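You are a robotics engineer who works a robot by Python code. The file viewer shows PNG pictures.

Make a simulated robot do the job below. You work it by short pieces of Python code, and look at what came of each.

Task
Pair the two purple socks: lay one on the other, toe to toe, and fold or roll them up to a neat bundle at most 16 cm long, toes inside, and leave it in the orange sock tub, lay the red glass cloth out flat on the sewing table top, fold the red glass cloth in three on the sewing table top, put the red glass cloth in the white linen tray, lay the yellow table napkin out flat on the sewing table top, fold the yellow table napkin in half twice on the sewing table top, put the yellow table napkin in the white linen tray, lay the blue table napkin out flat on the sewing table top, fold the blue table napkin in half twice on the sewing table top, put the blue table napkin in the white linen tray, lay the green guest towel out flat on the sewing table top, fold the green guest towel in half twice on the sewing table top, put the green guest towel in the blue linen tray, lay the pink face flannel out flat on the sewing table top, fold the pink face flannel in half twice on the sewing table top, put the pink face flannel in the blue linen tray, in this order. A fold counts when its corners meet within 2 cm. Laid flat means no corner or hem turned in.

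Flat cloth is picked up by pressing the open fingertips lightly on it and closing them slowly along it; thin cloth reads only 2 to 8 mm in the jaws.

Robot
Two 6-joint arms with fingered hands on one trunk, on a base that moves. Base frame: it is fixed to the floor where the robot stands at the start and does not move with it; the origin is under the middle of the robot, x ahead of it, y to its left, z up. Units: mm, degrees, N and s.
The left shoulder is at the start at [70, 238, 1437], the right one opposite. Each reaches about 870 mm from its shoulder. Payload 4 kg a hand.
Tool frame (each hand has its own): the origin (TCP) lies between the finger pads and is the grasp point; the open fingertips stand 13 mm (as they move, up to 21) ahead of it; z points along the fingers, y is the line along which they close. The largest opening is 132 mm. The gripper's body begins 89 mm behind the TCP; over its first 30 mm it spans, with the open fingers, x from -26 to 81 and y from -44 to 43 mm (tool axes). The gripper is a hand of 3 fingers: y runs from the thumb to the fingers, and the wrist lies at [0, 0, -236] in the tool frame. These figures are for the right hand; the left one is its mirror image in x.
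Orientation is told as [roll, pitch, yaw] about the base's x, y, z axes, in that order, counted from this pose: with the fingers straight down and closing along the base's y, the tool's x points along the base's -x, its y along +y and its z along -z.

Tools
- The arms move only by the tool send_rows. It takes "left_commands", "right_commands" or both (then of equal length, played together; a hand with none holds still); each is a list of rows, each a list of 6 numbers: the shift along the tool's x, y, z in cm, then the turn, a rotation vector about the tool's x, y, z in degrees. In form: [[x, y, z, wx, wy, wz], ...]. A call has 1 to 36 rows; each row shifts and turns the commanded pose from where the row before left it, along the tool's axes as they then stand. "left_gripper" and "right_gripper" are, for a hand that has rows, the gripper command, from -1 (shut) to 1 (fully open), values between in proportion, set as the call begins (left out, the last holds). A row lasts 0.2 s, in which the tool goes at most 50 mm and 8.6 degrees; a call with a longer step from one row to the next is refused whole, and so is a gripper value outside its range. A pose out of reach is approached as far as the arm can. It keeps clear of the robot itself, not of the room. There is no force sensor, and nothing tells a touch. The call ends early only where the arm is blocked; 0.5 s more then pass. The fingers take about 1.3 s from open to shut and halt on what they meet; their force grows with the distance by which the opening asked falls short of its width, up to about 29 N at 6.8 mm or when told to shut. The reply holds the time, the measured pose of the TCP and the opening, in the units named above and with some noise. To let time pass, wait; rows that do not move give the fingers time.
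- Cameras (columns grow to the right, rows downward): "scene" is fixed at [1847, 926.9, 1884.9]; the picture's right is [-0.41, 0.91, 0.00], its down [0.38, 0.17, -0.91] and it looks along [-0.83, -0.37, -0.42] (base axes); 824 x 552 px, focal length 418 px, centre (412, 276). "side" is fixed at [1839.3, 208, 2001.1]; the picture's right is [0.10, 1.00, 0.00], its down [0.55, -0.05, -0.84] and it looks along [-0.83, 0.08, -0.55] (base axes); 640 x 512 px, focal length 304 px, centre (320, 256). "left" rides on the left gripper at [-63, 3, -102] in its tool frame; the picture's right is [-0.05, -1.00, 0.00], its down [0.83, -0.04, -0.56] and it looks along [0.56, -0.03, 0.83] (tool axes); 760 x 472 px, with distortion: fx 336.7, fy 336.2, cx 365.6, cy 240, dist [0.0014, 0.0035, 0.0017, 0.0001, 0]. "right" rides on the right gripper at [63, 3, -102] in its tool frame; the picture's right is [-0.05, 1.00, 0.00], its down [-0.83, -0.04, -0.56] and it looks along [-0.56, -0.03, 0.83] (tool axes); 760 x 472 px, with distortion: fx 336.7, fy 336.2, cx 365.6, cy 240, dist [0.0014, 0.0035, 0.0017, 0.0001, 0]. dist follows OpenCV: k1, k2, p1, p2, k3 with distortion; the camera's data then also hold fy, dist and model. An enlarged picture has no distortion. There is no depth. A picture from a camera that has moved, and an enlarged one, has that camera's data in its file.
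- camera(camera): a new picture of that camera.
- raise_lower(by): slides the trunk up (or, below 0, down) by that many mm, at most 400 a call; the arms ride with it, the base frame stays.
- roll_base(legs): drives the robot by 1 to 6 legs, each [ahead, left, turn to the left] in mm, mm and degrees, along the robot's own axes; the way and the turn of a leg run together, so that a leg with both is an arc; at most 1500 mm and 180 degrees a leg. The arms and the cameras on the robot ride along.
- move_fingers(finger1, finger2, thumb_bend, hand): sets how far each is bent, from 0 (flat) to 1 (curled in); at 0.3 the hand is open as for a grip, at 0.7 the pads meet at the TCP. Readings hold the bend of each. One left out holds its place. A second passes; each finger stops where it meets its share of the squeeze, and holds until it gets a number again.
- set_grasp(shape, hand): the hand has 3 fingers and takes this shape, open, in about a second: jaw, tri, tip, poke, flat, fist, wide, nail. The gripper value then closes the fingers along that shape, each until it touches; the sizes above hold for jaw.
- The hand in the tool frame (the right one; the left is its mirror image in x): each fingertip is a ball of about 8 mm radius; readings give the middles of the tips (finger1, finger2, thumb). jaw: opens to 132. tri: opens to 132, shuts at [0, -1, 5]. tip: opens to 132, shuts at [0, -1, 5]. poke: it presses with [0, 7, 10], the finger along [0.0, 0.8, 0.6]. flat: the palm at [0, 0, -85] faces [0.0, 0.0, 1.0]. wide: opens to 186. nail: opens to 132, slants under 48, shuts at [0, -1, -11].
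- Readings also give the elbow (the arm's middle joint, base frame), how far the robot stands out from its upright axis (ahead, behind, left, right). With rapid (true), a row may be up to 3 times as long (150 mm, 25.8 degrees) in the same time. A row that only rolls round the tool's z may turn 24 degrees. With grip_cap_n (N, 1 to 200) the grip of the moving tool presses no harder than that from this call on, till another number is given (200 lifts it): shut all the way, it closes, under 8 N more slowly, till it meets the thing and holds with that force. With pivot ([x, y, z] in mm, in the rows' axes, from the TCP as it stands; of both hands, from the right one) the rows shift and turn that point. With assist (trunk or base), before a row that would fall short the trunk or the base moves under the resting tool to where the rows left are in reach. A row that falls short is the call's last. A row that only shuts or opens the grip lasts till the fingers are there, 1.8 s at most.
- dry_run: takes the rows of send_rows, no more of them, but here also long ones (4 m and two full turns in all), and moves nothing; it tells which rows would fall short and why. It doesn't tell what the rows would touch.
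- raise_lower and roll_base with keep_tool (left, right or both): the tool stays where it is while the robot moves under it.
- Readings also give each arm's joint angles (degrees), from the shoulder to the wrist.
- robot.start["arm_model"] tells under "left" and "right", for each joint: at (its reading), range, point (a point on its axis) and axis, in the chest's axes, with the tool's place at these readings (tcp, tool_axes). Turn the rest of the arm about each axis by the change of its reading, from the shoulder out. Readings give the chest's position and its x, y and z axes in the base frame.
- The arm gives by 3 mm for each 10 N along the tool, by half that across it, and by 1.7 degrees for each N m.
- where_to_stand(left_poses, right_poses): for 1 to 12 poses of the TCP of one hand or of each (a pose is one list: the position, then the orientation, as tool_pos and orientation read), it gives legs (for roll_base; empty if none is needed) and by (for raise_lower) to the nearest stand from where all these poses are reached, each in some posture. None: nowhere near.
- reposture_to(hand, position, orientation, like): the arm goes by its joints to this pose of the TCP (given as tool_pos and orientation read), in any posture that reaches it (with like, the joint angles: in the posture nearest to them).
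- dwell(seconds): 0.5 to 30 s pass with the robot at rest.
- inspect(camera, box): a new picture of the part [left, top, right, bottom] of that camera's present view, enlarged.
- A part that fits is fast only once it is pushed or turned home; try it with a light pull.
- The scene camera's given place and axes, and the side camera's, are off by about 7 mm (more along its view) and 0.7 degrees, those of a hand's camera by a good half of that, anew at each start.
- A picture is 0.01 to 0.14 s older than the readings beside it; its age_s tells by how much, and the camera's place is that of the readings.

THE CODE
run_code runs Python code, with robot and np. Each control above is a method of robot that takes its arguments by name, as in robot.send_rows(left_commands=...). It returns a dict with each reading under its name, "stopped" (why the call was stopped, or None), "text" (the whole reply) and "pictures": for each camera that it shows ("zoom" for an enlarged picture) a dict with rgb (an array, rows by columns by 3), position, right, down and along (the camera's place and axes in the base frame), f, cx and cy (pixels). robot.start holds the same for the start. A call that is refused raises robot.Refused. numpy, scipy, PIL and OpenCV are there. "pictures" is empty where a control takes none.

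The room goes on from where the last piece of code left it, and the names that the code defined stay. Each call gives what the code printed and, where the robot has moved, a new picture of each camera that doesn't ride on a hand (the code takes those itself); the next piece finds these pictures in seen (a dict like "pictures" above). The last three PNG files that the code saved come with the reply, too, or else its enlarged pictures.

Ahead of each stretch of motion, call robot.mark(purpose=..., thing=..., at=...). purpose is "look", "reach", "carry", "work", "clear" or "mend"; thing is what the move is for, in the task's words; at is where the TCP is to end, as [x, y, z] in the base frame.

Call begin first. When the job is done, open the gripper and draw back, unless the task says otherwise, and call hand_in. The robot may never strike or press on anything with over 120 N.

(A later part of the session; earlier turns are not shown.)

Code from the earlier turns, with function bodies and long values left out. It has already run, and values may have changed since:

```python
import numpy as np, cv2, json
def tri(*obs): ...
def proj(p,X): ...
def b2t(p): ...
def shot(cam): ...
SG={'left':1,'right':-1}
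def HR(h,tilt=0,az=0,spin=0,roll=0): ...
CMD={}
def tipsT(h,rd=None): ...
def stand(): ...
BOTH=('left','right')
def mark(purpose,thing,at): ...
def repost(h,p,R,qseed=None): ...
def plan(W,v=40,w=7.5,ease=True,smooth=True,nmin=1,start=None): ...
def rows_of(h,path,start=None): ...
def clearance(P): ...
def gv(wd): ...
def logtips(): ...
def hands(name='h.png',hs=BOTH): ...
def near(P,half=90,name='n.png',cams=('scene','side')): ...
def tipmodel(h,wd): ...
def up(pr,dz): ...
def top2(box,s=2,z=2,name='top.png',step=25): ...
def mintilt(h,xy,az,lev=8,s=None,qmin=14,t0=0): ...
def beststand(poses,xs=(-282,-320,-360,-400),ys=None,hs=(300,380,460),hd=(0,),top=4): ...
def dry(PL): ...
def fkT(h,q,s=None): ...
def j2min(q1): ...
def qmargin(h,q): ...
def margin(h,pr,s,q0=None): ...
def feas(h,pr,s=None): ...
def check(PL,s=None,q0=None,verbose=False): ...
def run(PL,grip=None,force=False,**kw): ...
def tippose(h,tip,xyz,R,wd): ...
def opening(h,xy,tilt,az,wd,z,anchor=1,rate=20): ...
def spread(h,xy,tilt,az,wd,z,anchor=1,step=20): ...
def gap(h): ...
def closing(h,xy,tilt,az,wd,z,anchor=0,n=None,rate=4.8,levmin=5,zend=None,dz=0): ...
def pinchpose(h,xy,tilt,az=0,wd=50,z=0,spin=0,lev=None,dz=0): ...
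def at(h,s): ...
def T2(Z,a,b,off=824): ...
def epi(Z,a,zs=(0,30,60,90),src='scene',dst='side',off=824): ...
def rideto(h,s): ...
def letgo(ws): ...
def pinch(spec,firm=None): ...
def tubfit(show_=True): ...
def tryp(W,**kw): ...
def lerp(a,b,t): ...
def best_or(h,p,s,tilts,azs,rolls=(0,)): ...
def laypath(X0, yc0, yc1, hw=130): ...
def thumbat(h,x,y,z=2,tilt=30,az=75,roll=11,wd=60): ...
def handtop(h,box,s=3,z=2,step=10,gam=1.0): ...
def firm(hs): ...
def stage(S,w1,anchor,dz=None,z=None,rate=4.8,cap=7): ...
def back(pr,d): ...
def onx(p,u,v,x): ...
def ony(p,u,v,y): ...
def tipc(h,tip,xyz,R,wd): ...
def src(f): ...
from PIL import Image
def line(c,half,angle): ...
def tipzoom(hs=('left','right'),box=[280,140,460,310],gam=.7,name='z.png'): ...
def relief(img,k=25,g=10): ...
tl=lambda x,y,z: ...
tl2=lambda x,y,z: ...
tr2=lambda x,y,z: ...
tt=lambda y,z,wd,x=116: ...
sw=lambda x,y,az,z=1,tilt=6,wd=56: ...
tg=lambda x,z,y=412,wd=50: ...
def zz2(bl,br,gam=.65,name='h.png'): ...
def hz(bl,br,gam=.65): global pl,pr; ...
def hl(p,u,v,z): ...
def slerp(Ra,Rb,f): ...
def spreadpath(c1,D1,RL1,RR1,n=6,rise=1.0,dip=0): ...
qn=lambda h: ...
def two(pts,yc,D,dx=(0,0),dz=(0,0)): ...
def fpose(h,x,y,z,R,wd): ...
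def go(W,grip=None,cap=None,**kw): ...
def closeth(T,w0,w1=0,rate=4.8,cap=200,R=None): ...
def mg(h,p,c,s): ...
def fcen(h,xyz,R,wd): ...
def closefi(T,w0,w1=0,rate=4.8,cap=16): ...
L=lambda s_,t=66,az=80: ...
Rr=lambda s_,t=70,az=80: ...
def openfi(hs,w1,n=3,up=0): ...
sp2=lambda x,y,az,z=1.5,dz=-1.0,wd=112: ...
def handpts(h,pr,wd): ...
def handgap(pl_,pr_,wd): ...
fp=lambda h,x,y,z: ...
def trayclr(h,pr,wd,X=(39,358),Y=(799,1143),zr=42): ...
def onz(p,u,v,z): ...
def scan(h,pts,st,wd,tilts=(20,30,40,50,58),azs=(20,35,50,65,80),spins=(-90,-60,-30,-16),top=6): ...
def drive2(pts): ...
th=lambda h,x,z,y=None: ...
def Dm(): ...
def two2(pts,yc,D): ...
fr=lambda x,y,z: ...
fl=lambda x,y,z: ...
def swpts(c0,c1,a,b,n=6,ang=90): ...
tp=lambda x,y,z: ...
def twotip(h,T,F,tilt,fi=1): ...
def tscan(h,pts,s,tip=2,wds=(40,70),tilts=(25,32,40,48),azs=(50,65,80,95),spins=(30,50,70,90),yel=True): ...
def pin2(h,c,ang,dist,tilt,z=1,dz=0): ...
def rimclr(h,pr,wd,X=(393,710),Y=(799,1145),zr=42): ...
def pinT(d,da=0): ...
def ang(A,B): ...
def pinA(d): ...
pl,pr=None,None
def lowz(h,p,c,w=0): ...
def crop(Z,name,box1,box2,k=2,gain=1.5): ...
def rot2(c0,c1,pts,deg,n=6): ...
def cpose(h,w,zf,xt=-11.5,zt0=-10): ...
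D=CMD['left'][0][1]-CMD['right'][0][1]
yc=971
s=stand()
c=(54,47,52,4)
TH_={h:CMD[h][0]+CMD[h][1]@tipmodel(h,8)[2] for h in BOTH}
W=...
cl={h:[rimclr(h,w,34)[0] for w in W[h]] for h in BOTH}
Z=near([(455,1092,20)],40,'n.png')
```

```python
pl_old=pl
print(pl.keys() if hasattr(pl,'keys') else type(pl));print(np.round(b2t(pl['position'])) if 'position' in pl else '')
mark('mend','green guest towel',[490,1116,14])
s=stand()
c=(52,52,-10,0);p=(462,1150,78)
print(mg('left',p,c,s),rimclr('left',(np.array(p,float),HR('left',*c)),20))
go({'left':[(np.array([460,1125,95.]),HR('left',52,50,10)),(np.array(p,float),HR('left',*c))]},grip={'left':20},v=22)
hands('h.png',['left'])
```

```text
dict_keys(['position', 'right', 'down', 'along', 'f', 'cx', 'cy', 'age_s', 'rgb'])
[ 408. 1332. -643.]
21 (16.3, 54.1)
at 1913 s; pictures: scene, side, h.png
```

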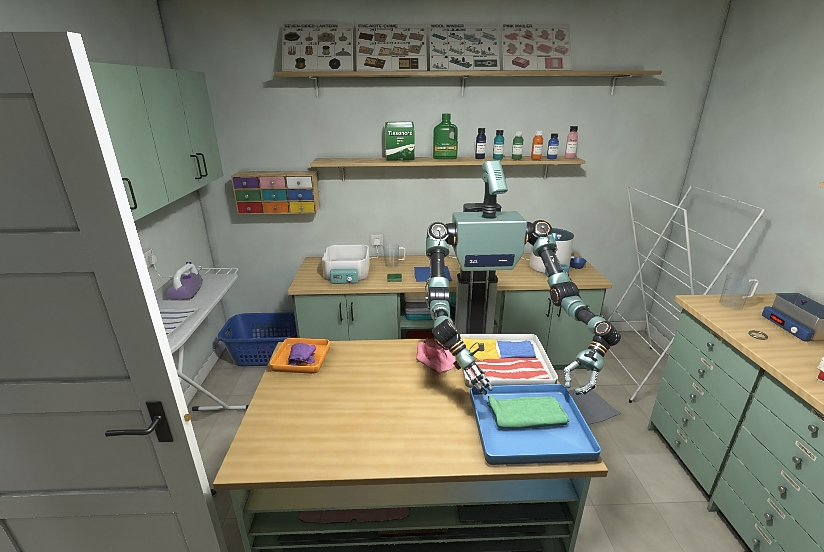

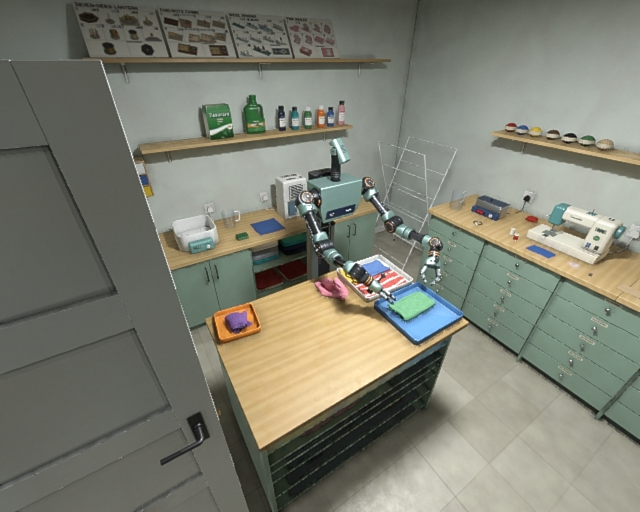

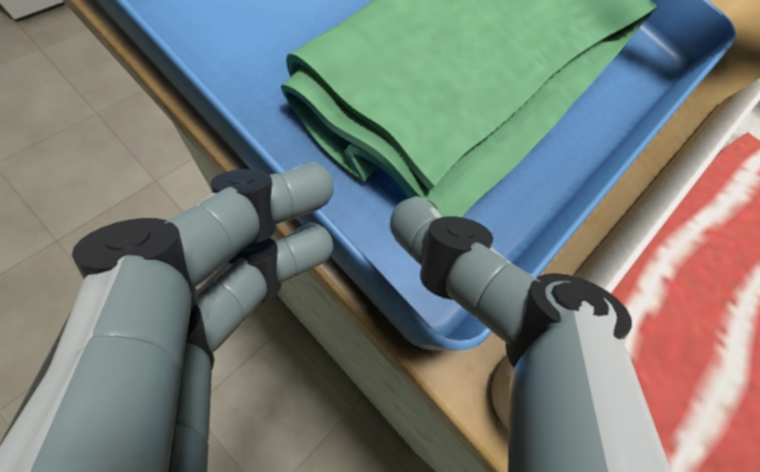

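```python
hz([270,70,470,220],[250,170,410,270])
Image.fromarray(np.clip(255*(pl['rgb']/255.)**.55,0,255).astype('uint8')).resize((1520,944),Image.BICUBIC).save('c.png')
print(np.round(pl['position']),np.round(pl_old['position']))
```

```text
[ 446. 1188.  184.] [ 423. 1107.  206.]
at 1913 s; pictures: h.png, c.png
```

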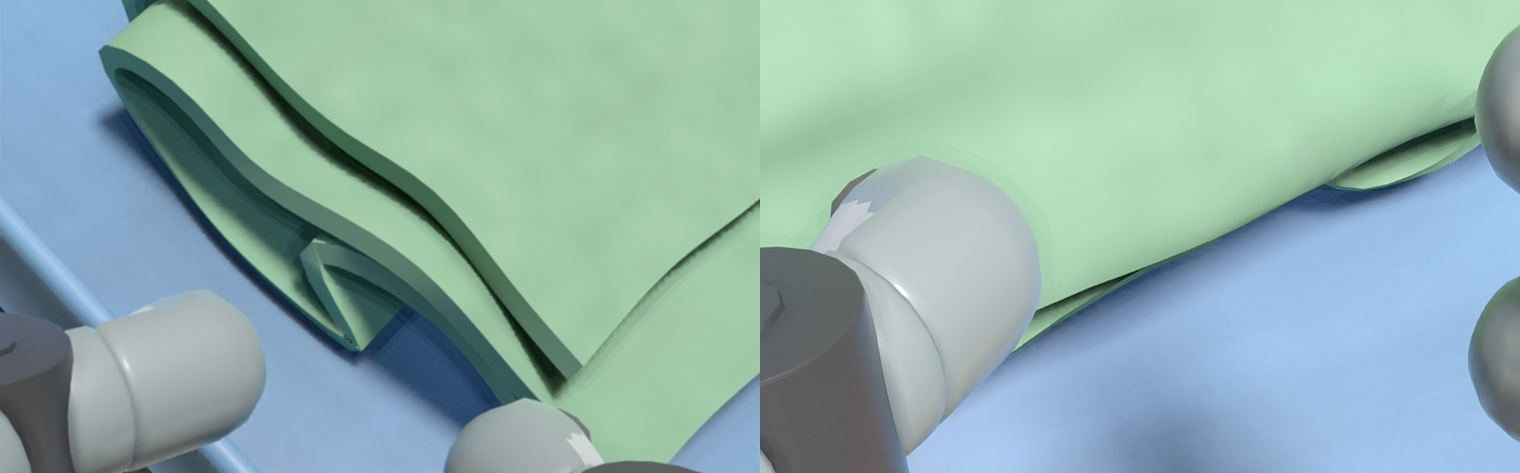

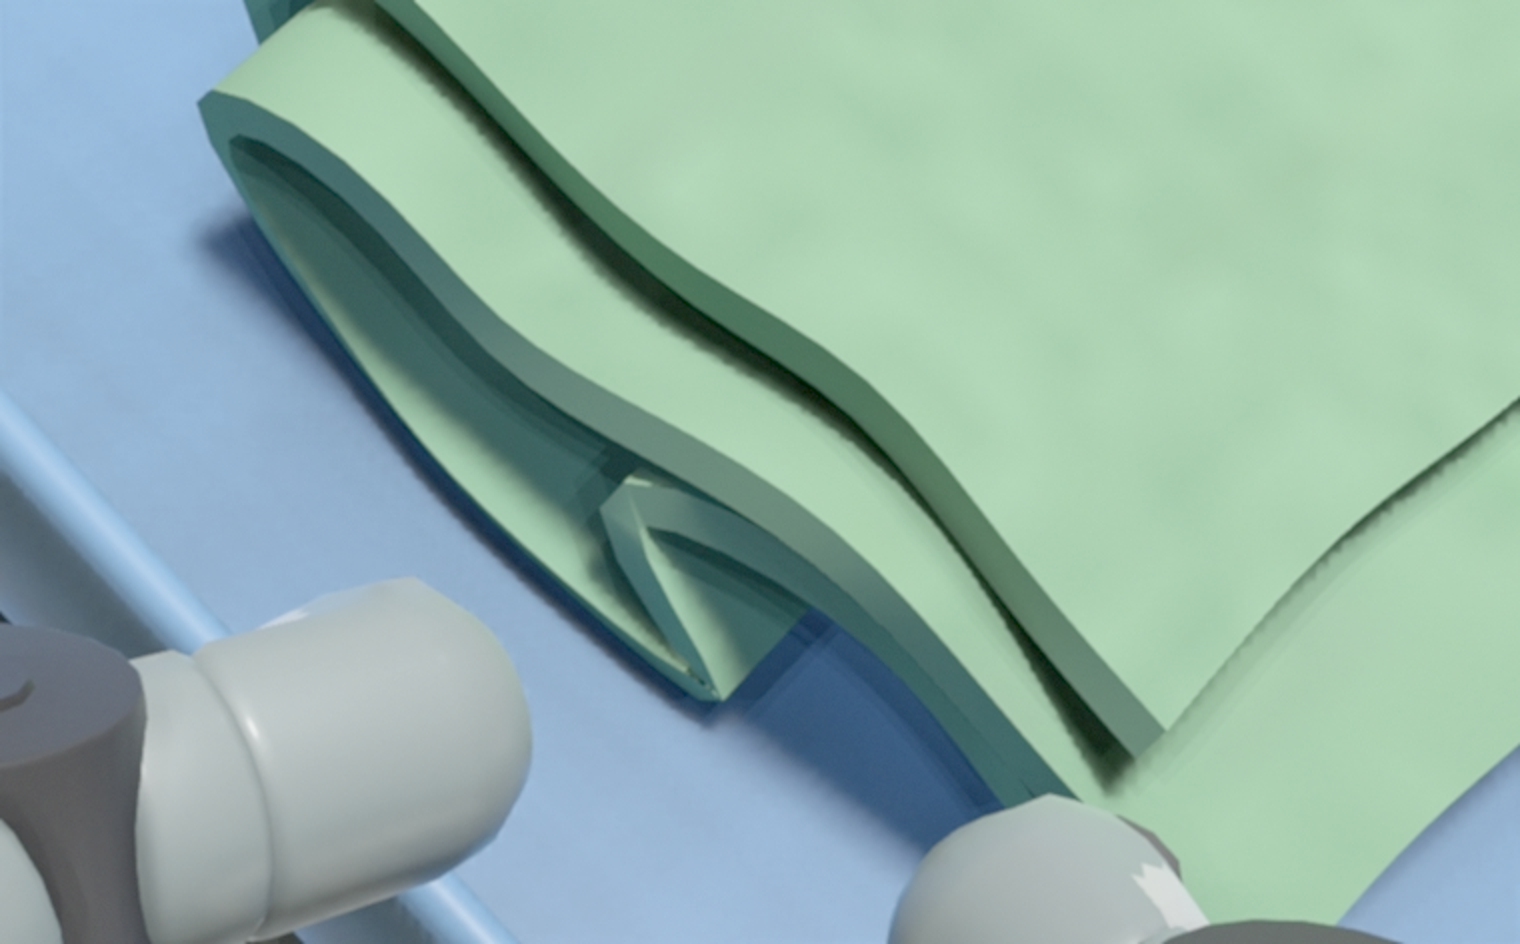

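```python
print('pleat fold',tri((pl,357,347),(pl_old,474,266)))
print('pleat top',tri((pl,315,243),(pl_old,325,188)))
for uv in ((300,312),(240,255),(190,190),(150,130)): print('strip edge',uv,np.round(onz(pl,*uv,11)))
for uv in ((380,252),(300,205),(240,158),(460,325),(530,398)): print('inner edge',uv,np.round(onz(pl,*uv,30)),np.round(onz(pl,*uv,24)))
for uv in ((330,172),(200,133),(480,210),(640,250)): print('inner edge old',uv,np.round(onz(pl_old,*uv,30)))
Z=near([(500,860,20)],70,'n.png')
```

```text
pleat fold (array([ 492.4, 1101.2,    7.1]), [0.9, 0.9])
pleat top (array([ 509.3, 1099.5,   21. ]), [0.1, 0.1])
strip edge (300, 312) [ 504. 1106.   11.]
strip edge (240, 255) [ 520. 1107.   11.]
strip edge (190, 190) [ 536. 1105.   11.]
strip edge (150, 130) [ 551. 1102.   11.]
inner edge (380, 252) [ 498. 1097.   30.] [ 500. 1093.   24.]
inner edge (300, 205) [ 513. 1101.   30.] [ 516. 1098.   24.]
inner edge (240, 158) [ 526. 1103.   30.] [ 529. 1100.   24.]
inner edge (460, 325) [ 479. 1096.   30.] [ 480. 1092.   24.]
inner edge (530, 398) [ 462. 1096.   30.] [ 462. 1092.   24.]
inner edge old (330, 172) [ 505. 1098.   30.]
inner edge old (200, 133) [ 524. 1099.   30.]
inner edge old (480, 210) [ 485. 1096.   30.]
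inner edge old (640, 250) [ 466. 1094.   30.]
at 1913 s; pictures: n.png
```

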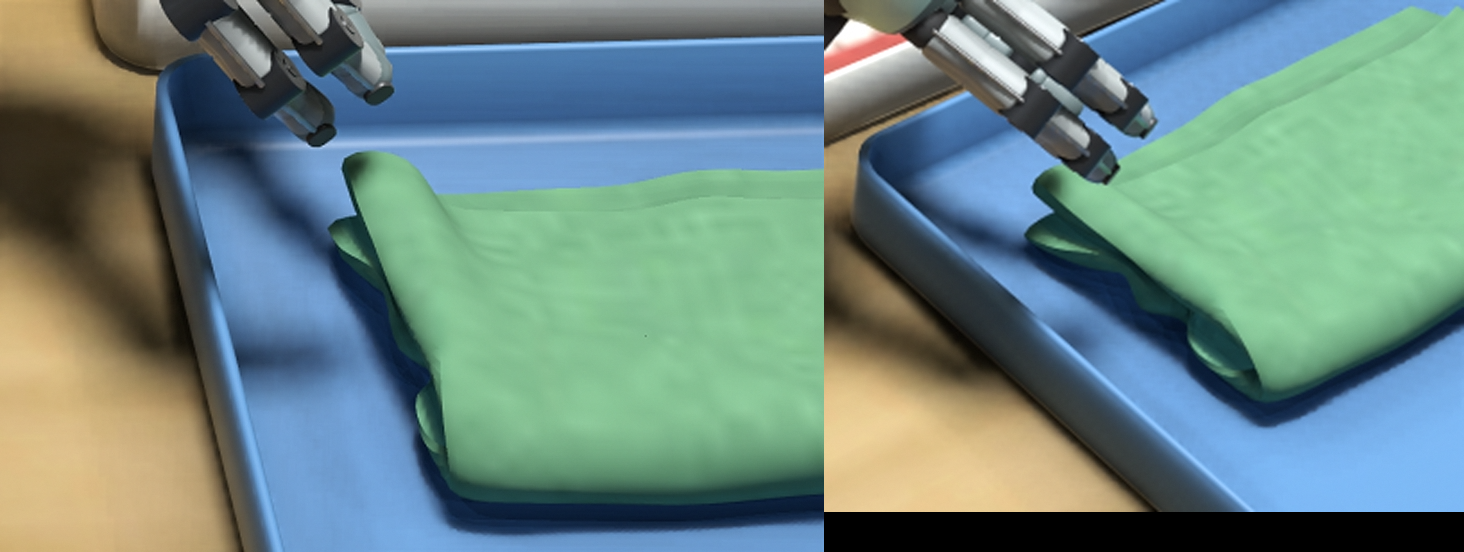

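```python
s=stand()
for c in ((50,52,-16),(45,45,-20),(45,30,-20),(50,40,-25)):
    RL=HR('left',*c);RR=HR('right',*c)
    print(c,[(round(margin('left',fl(x,1060,21),s,qn('left'))),rimclr('left',fl(x,1060,21),20)[0],round(margin('right',fr(x,908,21),s,qn('right'))),rimclr('right',fr(x,908,21),20)[0]) for x in (474,440,425)])
print(np.round(handpts('left',fl(474,1060,21),20)[[0,7,8,9,10,14,15,16]]))
```

```text
(50, 52, -16) [(17, 24.7, 17, 33.6), (27, 11.1, 21, 11.1), (25, 1.0, 18, 1.0)]
(45, 45, -20) [(20, 27.5, 19, 42.6), (21, 18.0, 15, 18.0), (18, 7.1, 12, 7.1)]
(45, 30, -20) [(16, 31.6, 11, 41.2), (9, 16.0, 3, 16.0), (6, 4.4, -1, 4.4)]
(50, 40, -25) [(24, 25.2, 19, 39.9), (18, 15.2, 11, 15.2), (15, 4.3, 8, 4.3)]
[[ 491. 1059.   46.]
 [ 474. 1060.   29.]
 [ 472. 1071.   31.]
 [ 471. 1082.   34.]
 [ 463. 1095.   43.]
 [ 468. 1028.   50.]
 [ 460. 1028.   58.]
 [ 452. 1028.   66.]]
at 1913 s; pictures: none, as the robot has not moved
```

```python
RL=HR('left',47,46,-20);RR=HR('right',47,46,-20)
mark('mend','green guest towel',[440,1050,40])
W={'left':[fl(478,1110,80),fl(474,1062,50)],'right':[fr(470,880,82),fr(474,908,52)]}
go(W,grip={'left':20,'right':20},v=[24,22])
go({'left':[fl(473,1060,21)],'right':[fr(473,910,21)]},v=10)
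print({h:np.round(tipsT(h)[1],1) for h in BOTH})
go({'left':[fl(440,1060,21)],'right':[fr(440,910,21)]},v=22)
top2((380,720,790,1160),2.2,22,'top.png',25);hands('h.png',BOTH)
```

```text
{'left': array([ 472.9, 1060.3,   30.9]), 'right': array([473.5, 908.6,  29.1])}
at 1919 s; pictures: scene, side, top.png, h.png
```

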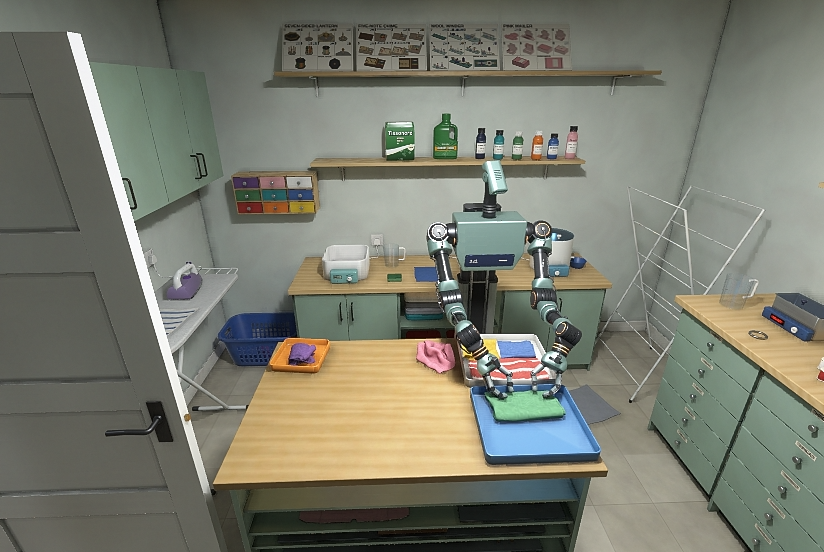

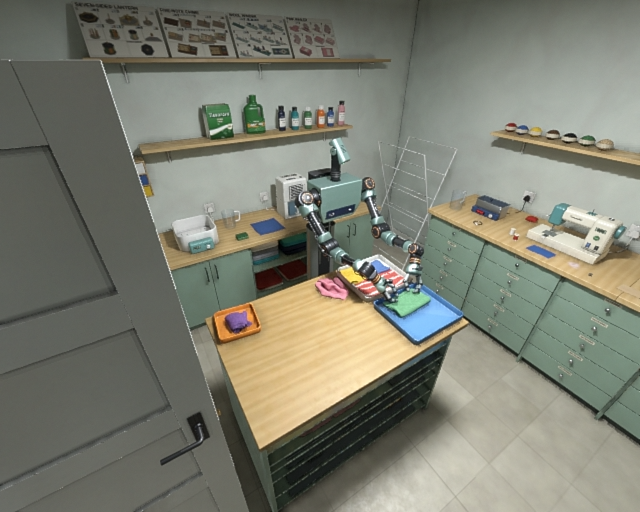

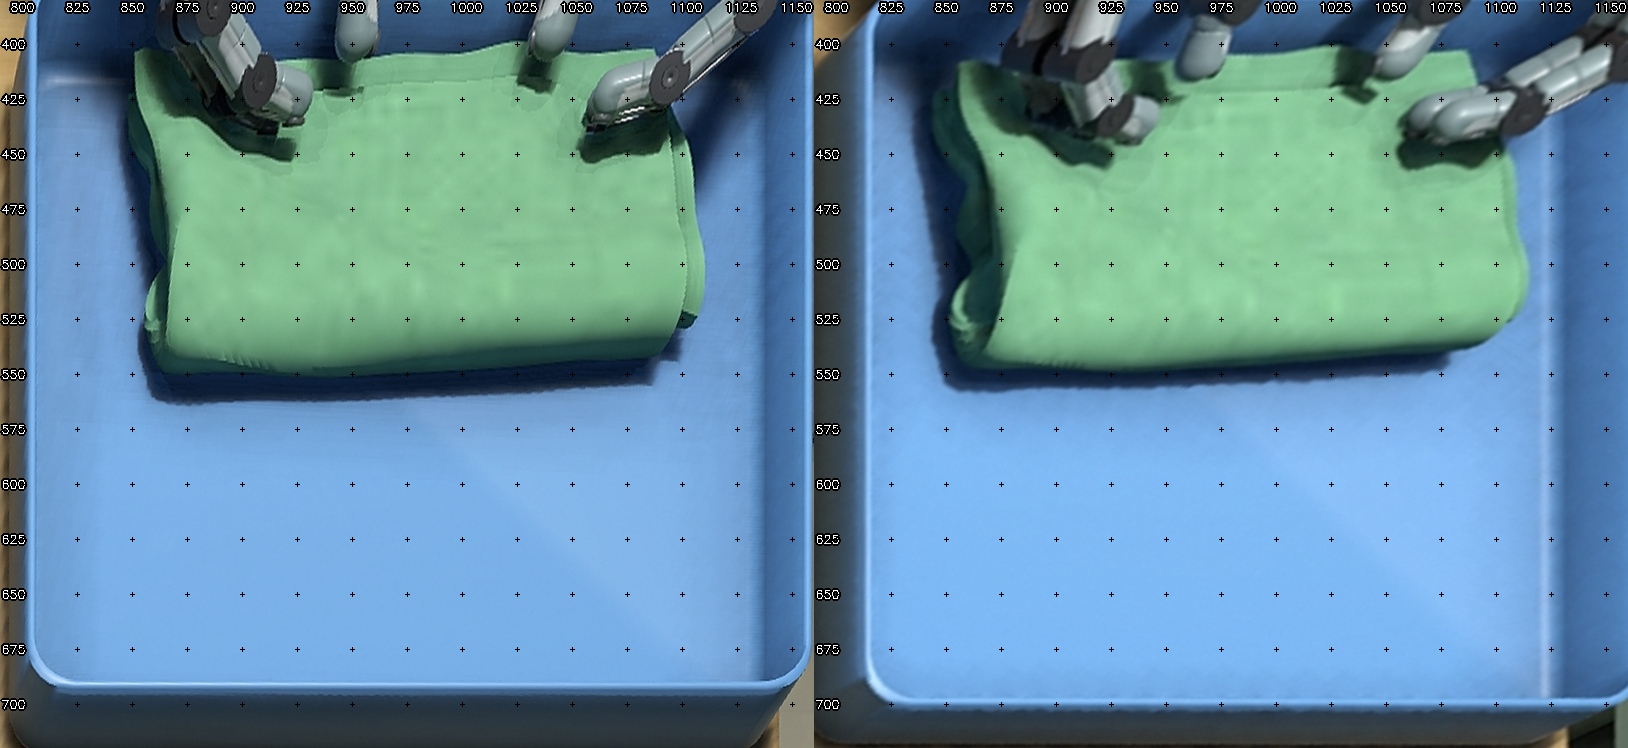

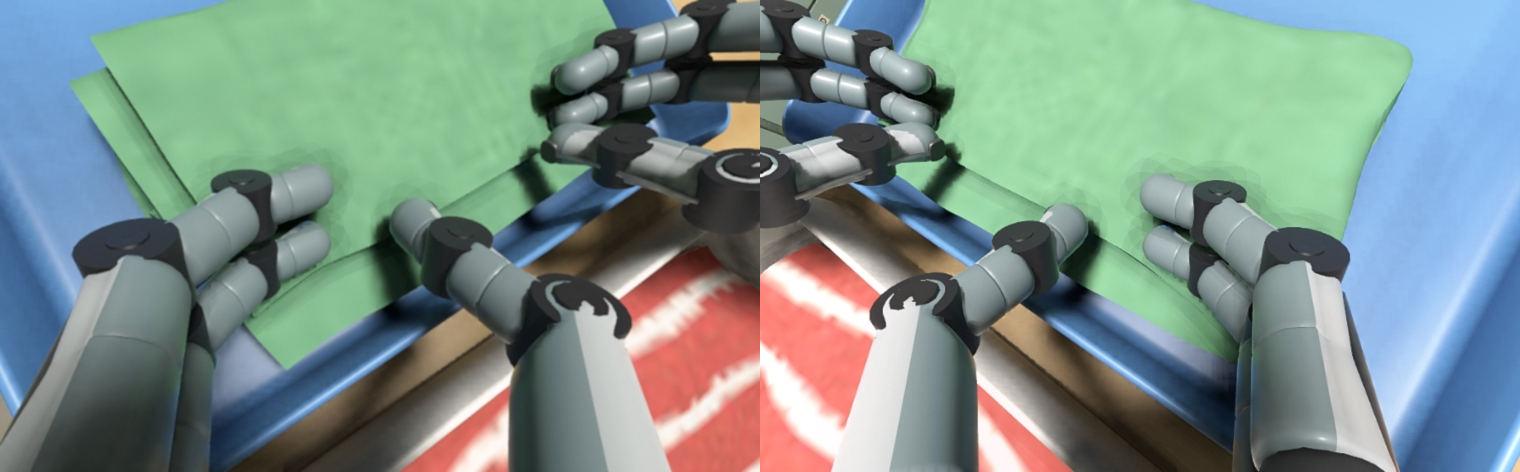

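```python
go({'left':[fl(435,1060,21)],'right':[fr(434,910,21)]},v=8)
mark('look','green guest towel',[440,1150,80])
c=(52,56,-10,0);p=np.array([452,1152,80.])
print(mg('left',p,c,s),rimclr('left',(p,HR('left',*c)),20))
go({'left':[fl(436,1060,44),fl(450,1110,72),(p,HR('left',*c))],'right':[fr(435,910,44),fr(450,915,60),fr(470,920,66)]},v=[12,24,22])
hands('h.png',['left']);pl_old=None
hz([330,110,530,260],[250,170,410,270])
Image.fromarray(np.clip(255*(pl['rgb']/255.)**.55,0,255).astype('uint8')).resize((1520,944),Image.BICUBIC).save('c.png')
```

```text
20 (18.7, 56.1)
at 1922 s; pictures: scene, side, h.png, c.png
```

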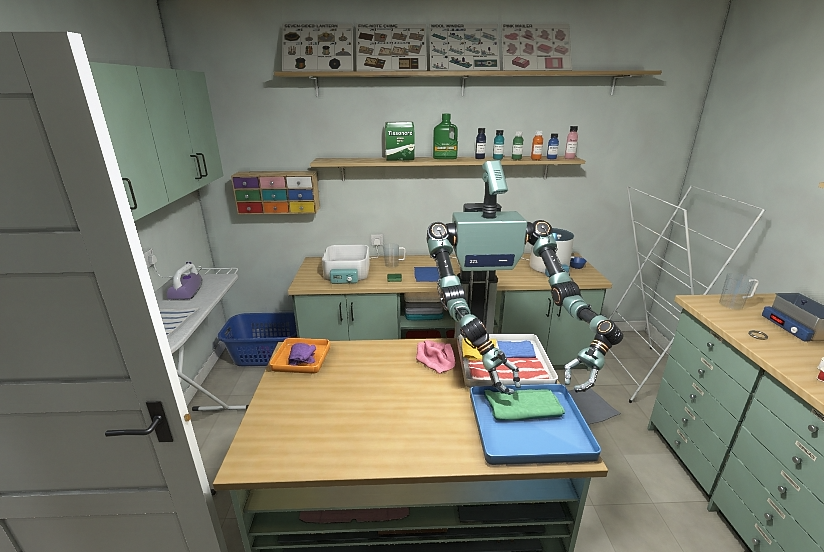

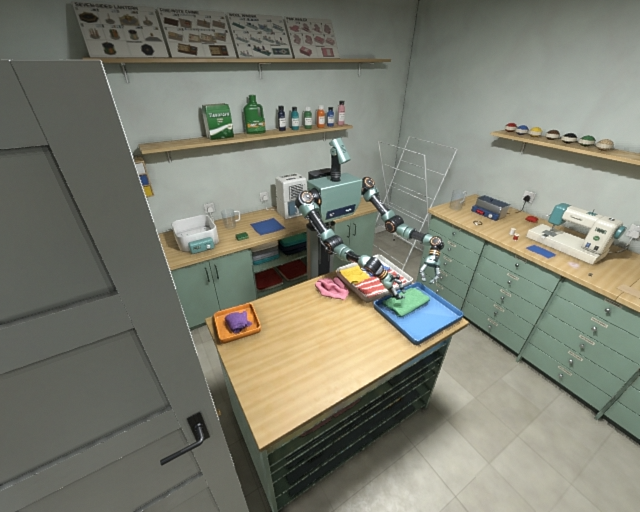

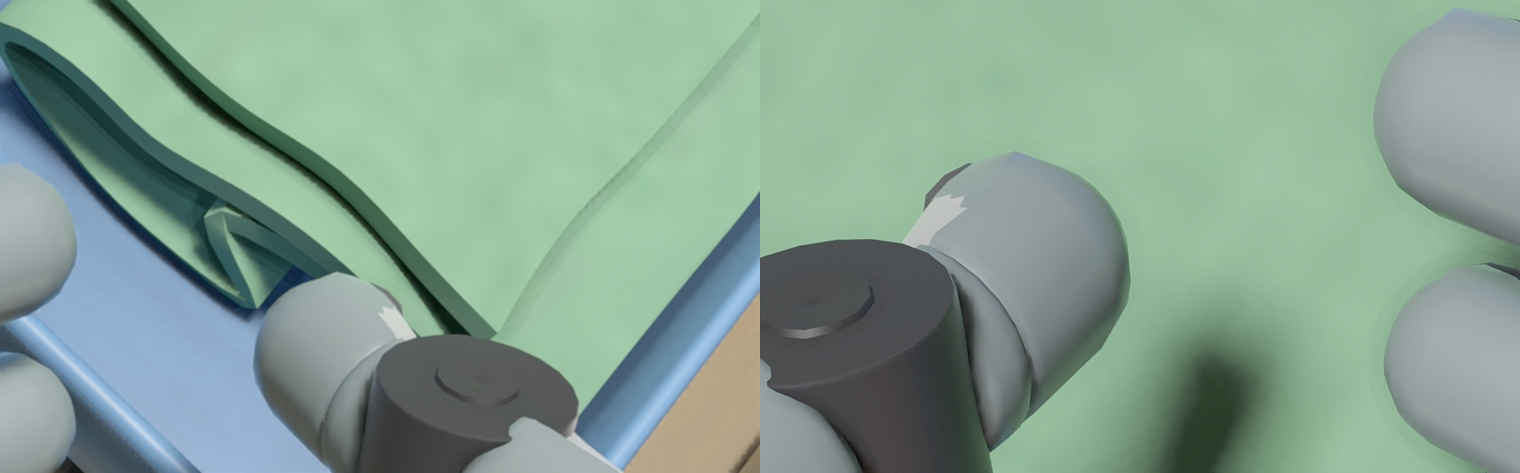

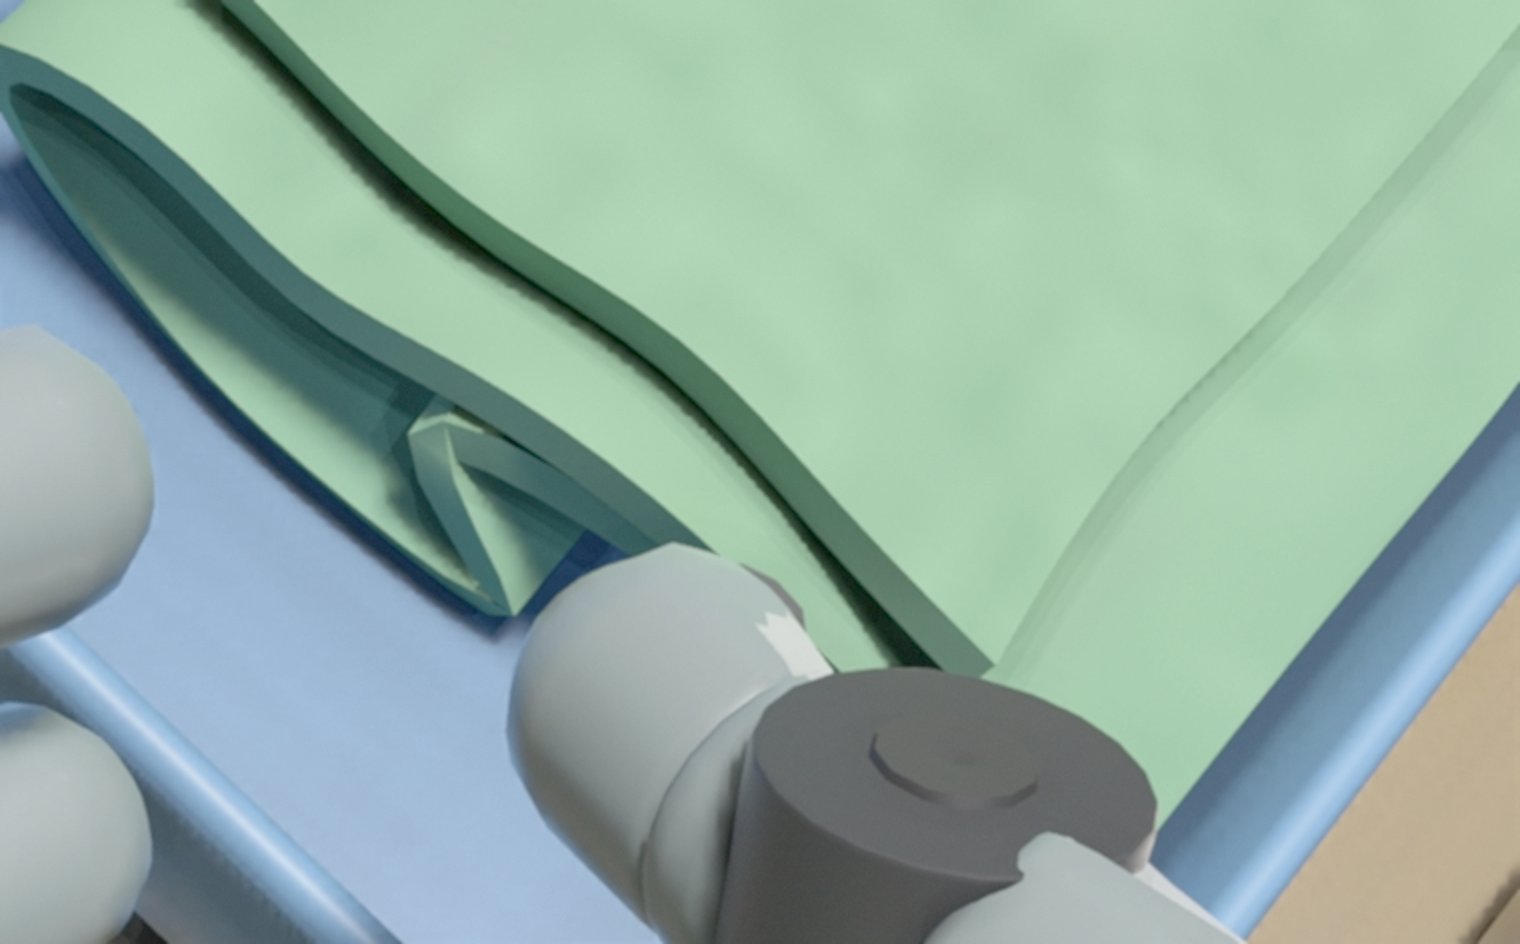

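```python
print(rimclr('left',CMD['left'],100))
run({'left':[CMD['left']]*2},grip={'left':100})
hz([380,150,530,262],[250,170,410,270])
Image.fromarray(np.clip(255*(pl['rgb']/255.)**.5,0,255).astype('uint8')).resize((1520,944),Image.BICUBIC).save('c.png')
Z=near([(420,1090,20)],40,'n.png')
```

```text
(35.5, 50.6)
at 1924 s; pictures: scene, side, h.png, c.png, n.png
```

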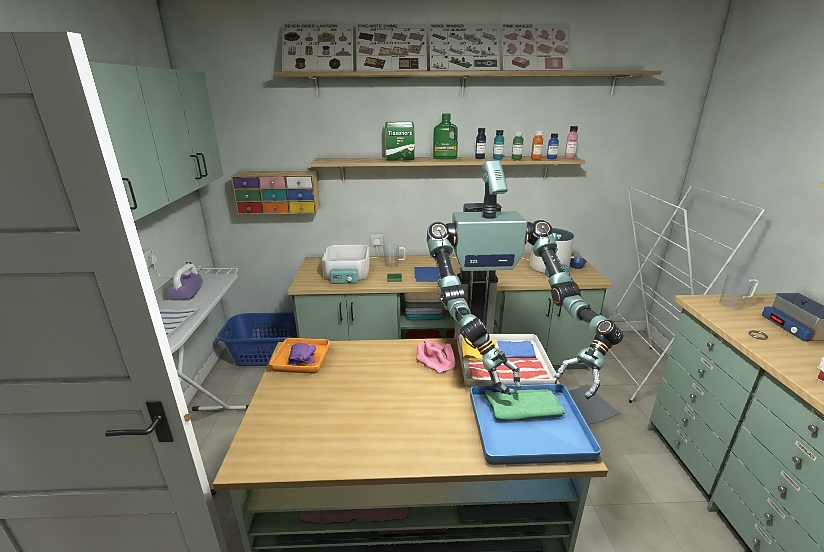

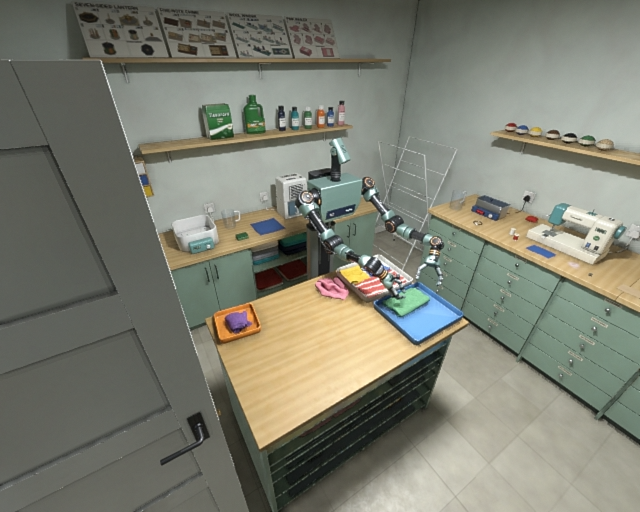

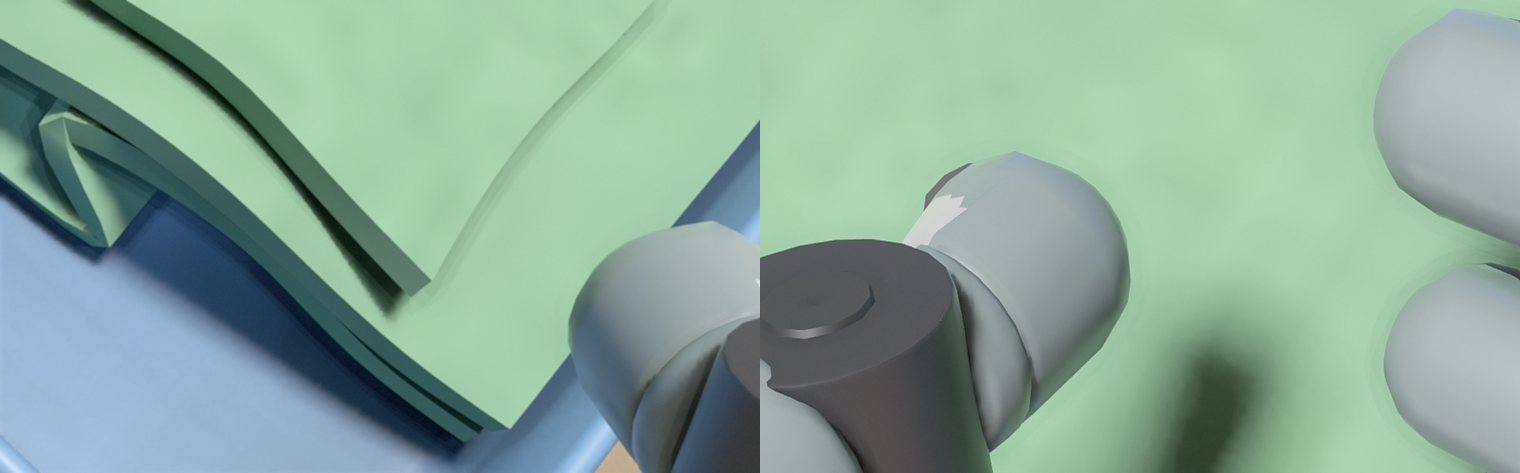

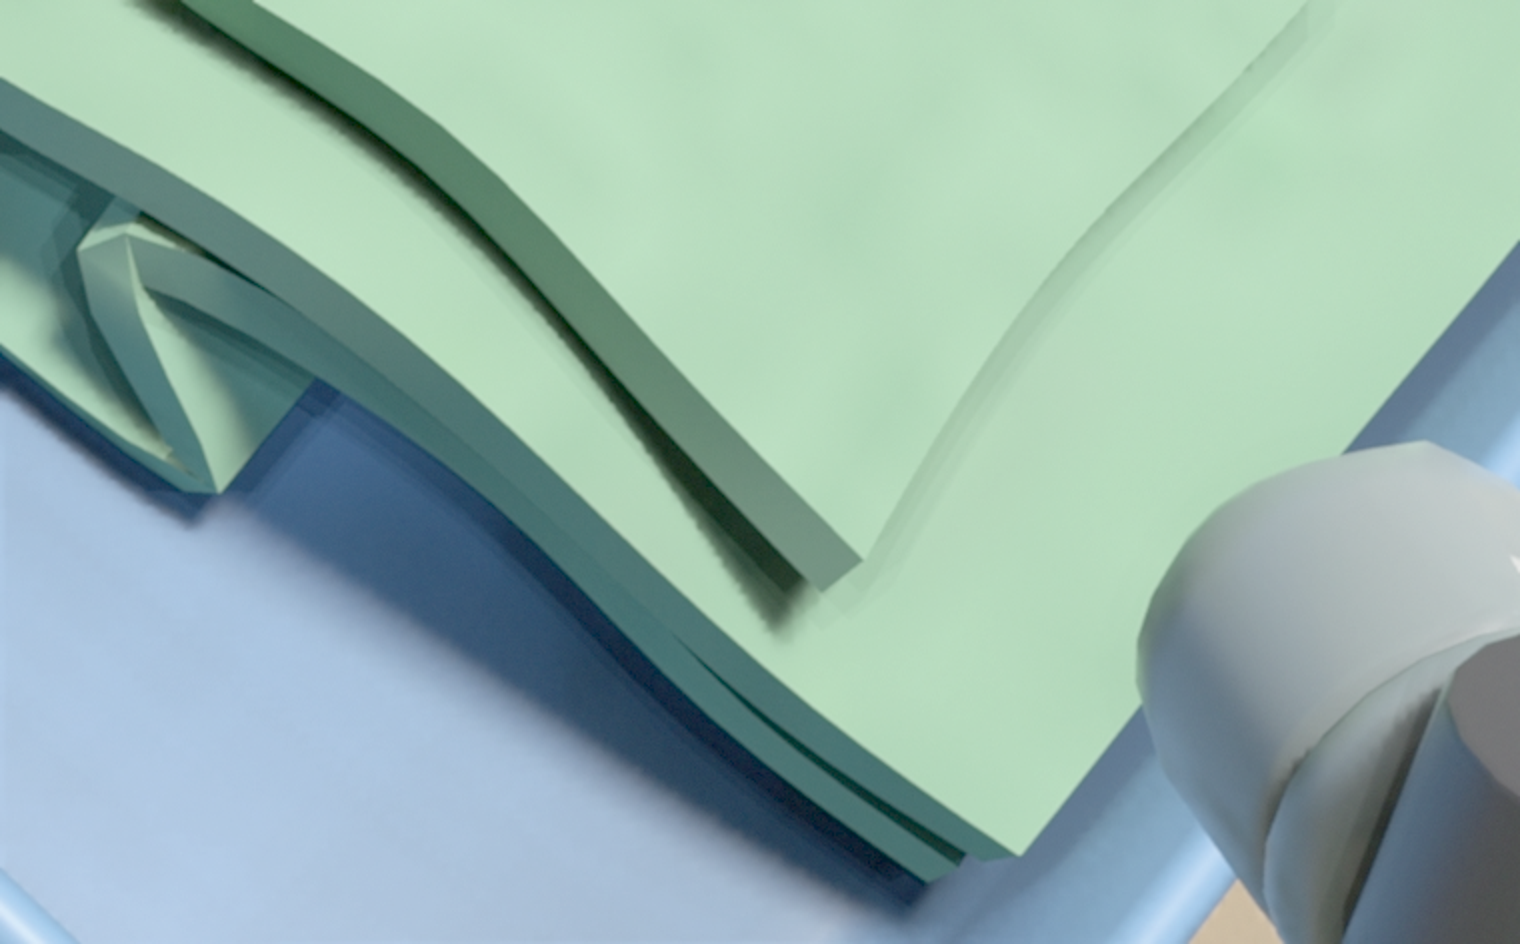

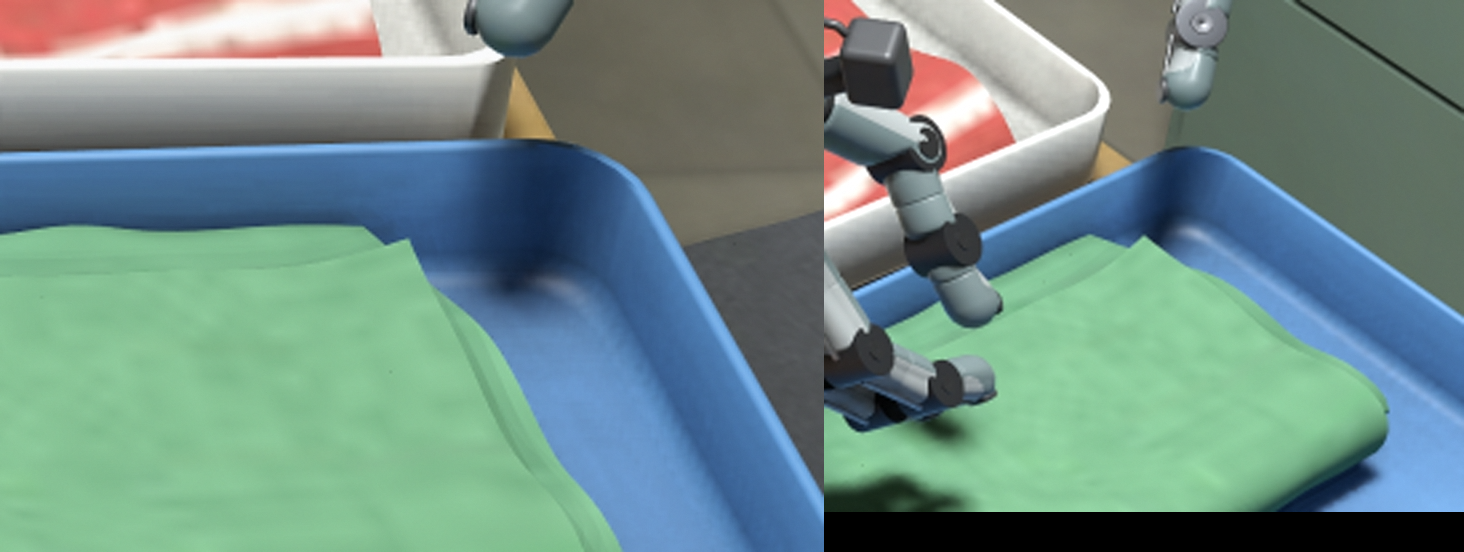

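```python
I=tri((Z['scene'],364,227),(Z['side'],1091-824,236),(pl,510,428));O=tri((Z['scene'],409,239),(Z['side'],1144-824,236),(pl,431,280))
print(I,O)
for z in (10,14,18): print(z,np.round(onz(pl,481,433,z),1),np.round(onz(pl,463,441,z-5.7),1),np.round(onz(pl,487,431,z+1),1))
print(np.round(onz(pl,455,455,4),1),np.round(pl['position']))
hz([440,215,490,255],[250,170,410,270],.45)
Image.fromarray(np.clip(255*(pl['rgb']/255.)**.5,0,255).astype('uint8')).resize((1520,944),Image.BICUBIC).save('c.png')
```

```text
(array([ 398.2, 1088.5,   21.8]), [0.7, 0.7, 0.1]) (array([ 420.1, 1089.5,   36.4]), [0.7, 0.6, 0.3])
10 [ 398.3 1084.9   10. ] [ 398.3 1084.5    4.3] [ 398.  1084.6   11. ]
14 [ 399.1 1087.3   14. ] [ 399.1 1086.8    8.3] [ 398.9 1087.    15. ]
18 [ 400.  1089.7   18. ] [ 400.  1089.1   12.3] [ 399.7 1089.5   19. ]
[ 397.9 1086.9    4. ] [ 437. 1192.  188.]
at 1924 s; pictures: h.png, c.png
```

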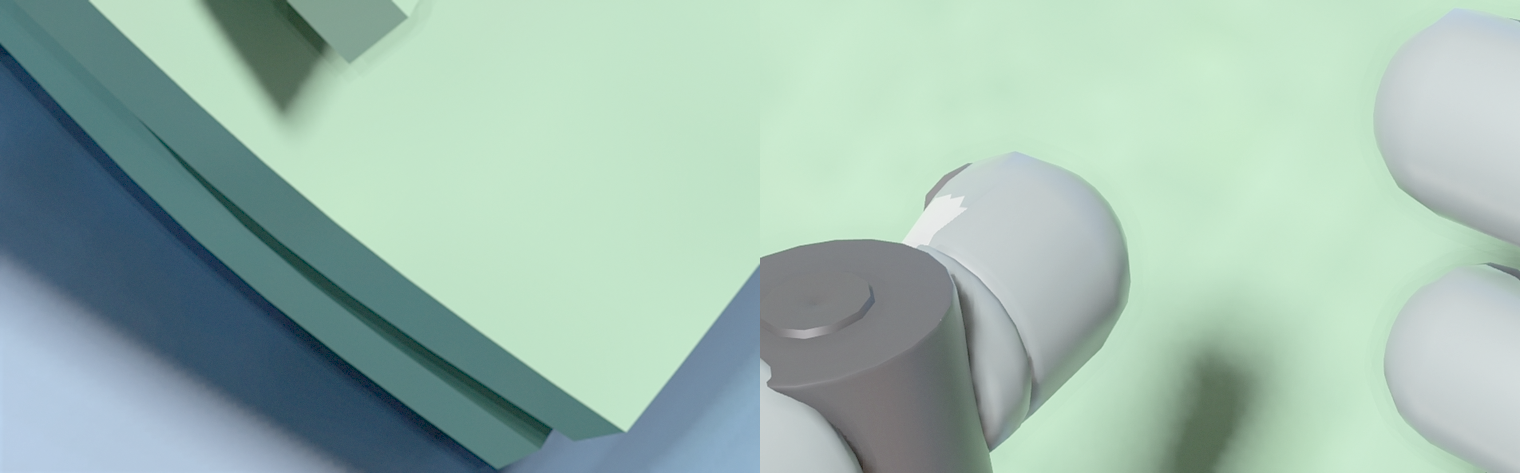

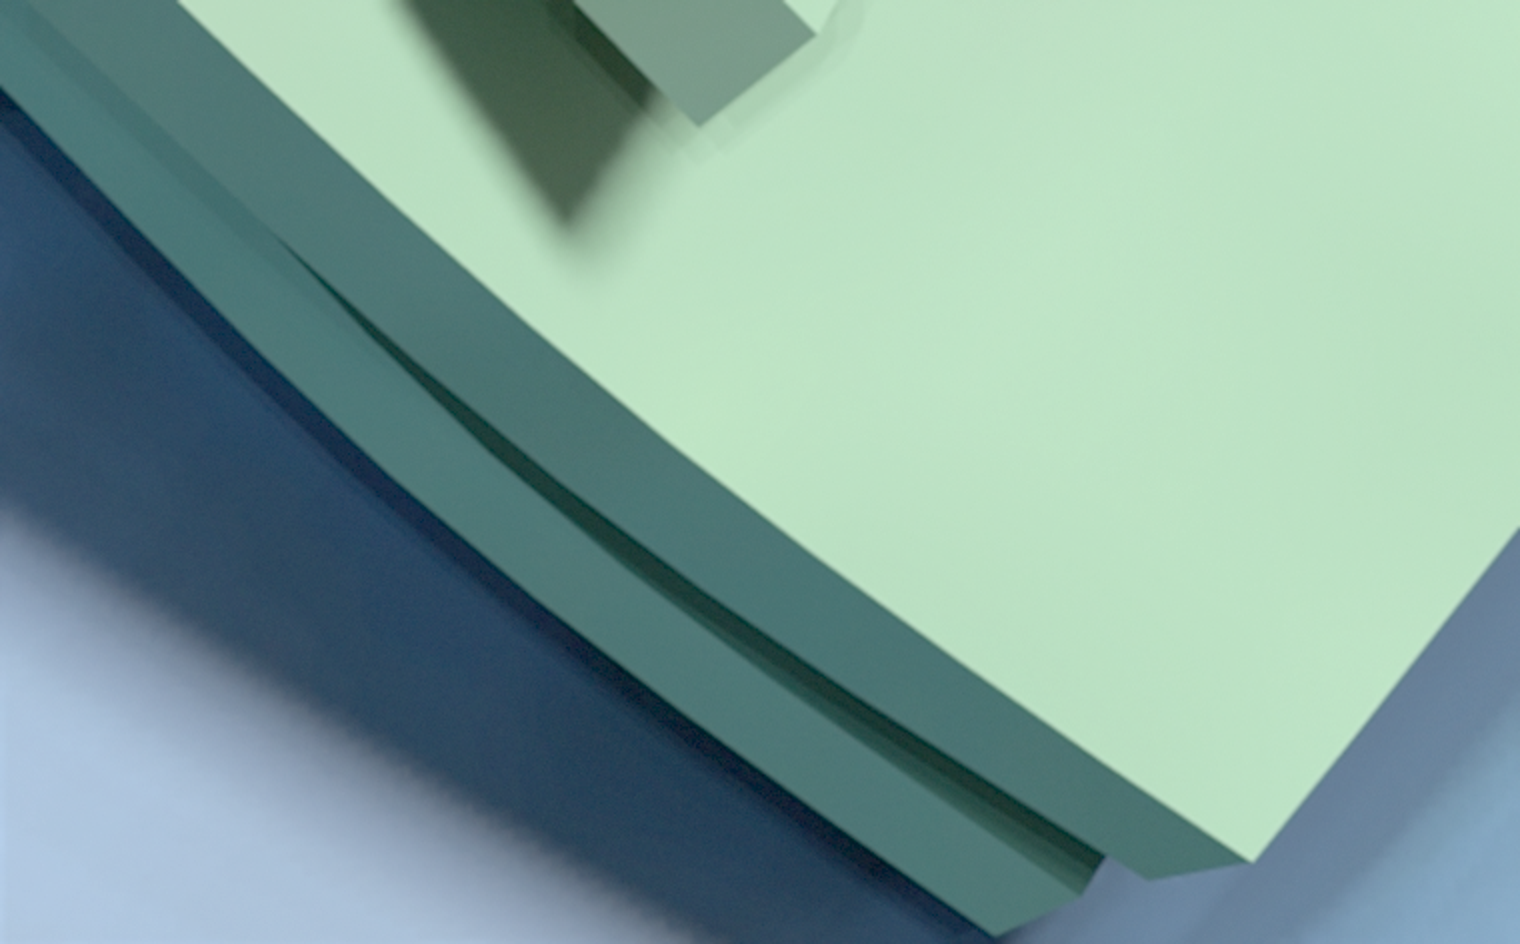

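```python
s=stand()
for c,p in (((82,70,0,0),(402,1176,74)),((80,62,0,0),(392,1172,72)),((76,58,0,0),(390,1168,70))):
    R_=HR('left',*c);cam=np.array(p)+R_@[-63,3,-102]
    print(c,mg('left',p,c,s),rimclr('left',(np.array(p,float),R_),100),rimclr('left',(np.array(p,float),R_),100,(39,358),(799,1143)),np.round(cam))
c,p=(80,62,0,0),np.array([396,1174,74.])
assert mg('left',p,c,s)>5
go({'left':[(p,HR('left',*c))]},v=22)
p_=shot('left');u,v=proj(p_,np.array([420,1088,10.]))[:2] if np.ndim(proj(p_,np.array([420,1088,10.])))==1 else proj(p_,np.array([420,1088,10.]))[0]
print(u,v)
hz([int(u-80),int(v-50),int(u+80),int(v+50)],[250,170,410,270],.45)
Image.fromarray(np.clip(255*(pl['rgb']/255.)**.7,0,255).astype('uint8')).resize((1520,944),Image.BICUBIC).save('c.png')
```

```text
(82, 70, 0, 0) -31 (38.7, 52.4) (22.0, 52.4) [ 373. 1264.  151.]
(80, 62, 0, 0) 16 (41.6, 50.3) (19.3, 50.3) [ 353. 1252.  152.]
(76, 58, 0, 0) 21 (41.3, 48.1) (17.8, 48.1) [ 348. 1241.  156.]
384.878615868086 218.08691005073655
at 1926 s; pictures: scene, side, h.png, c.png
```

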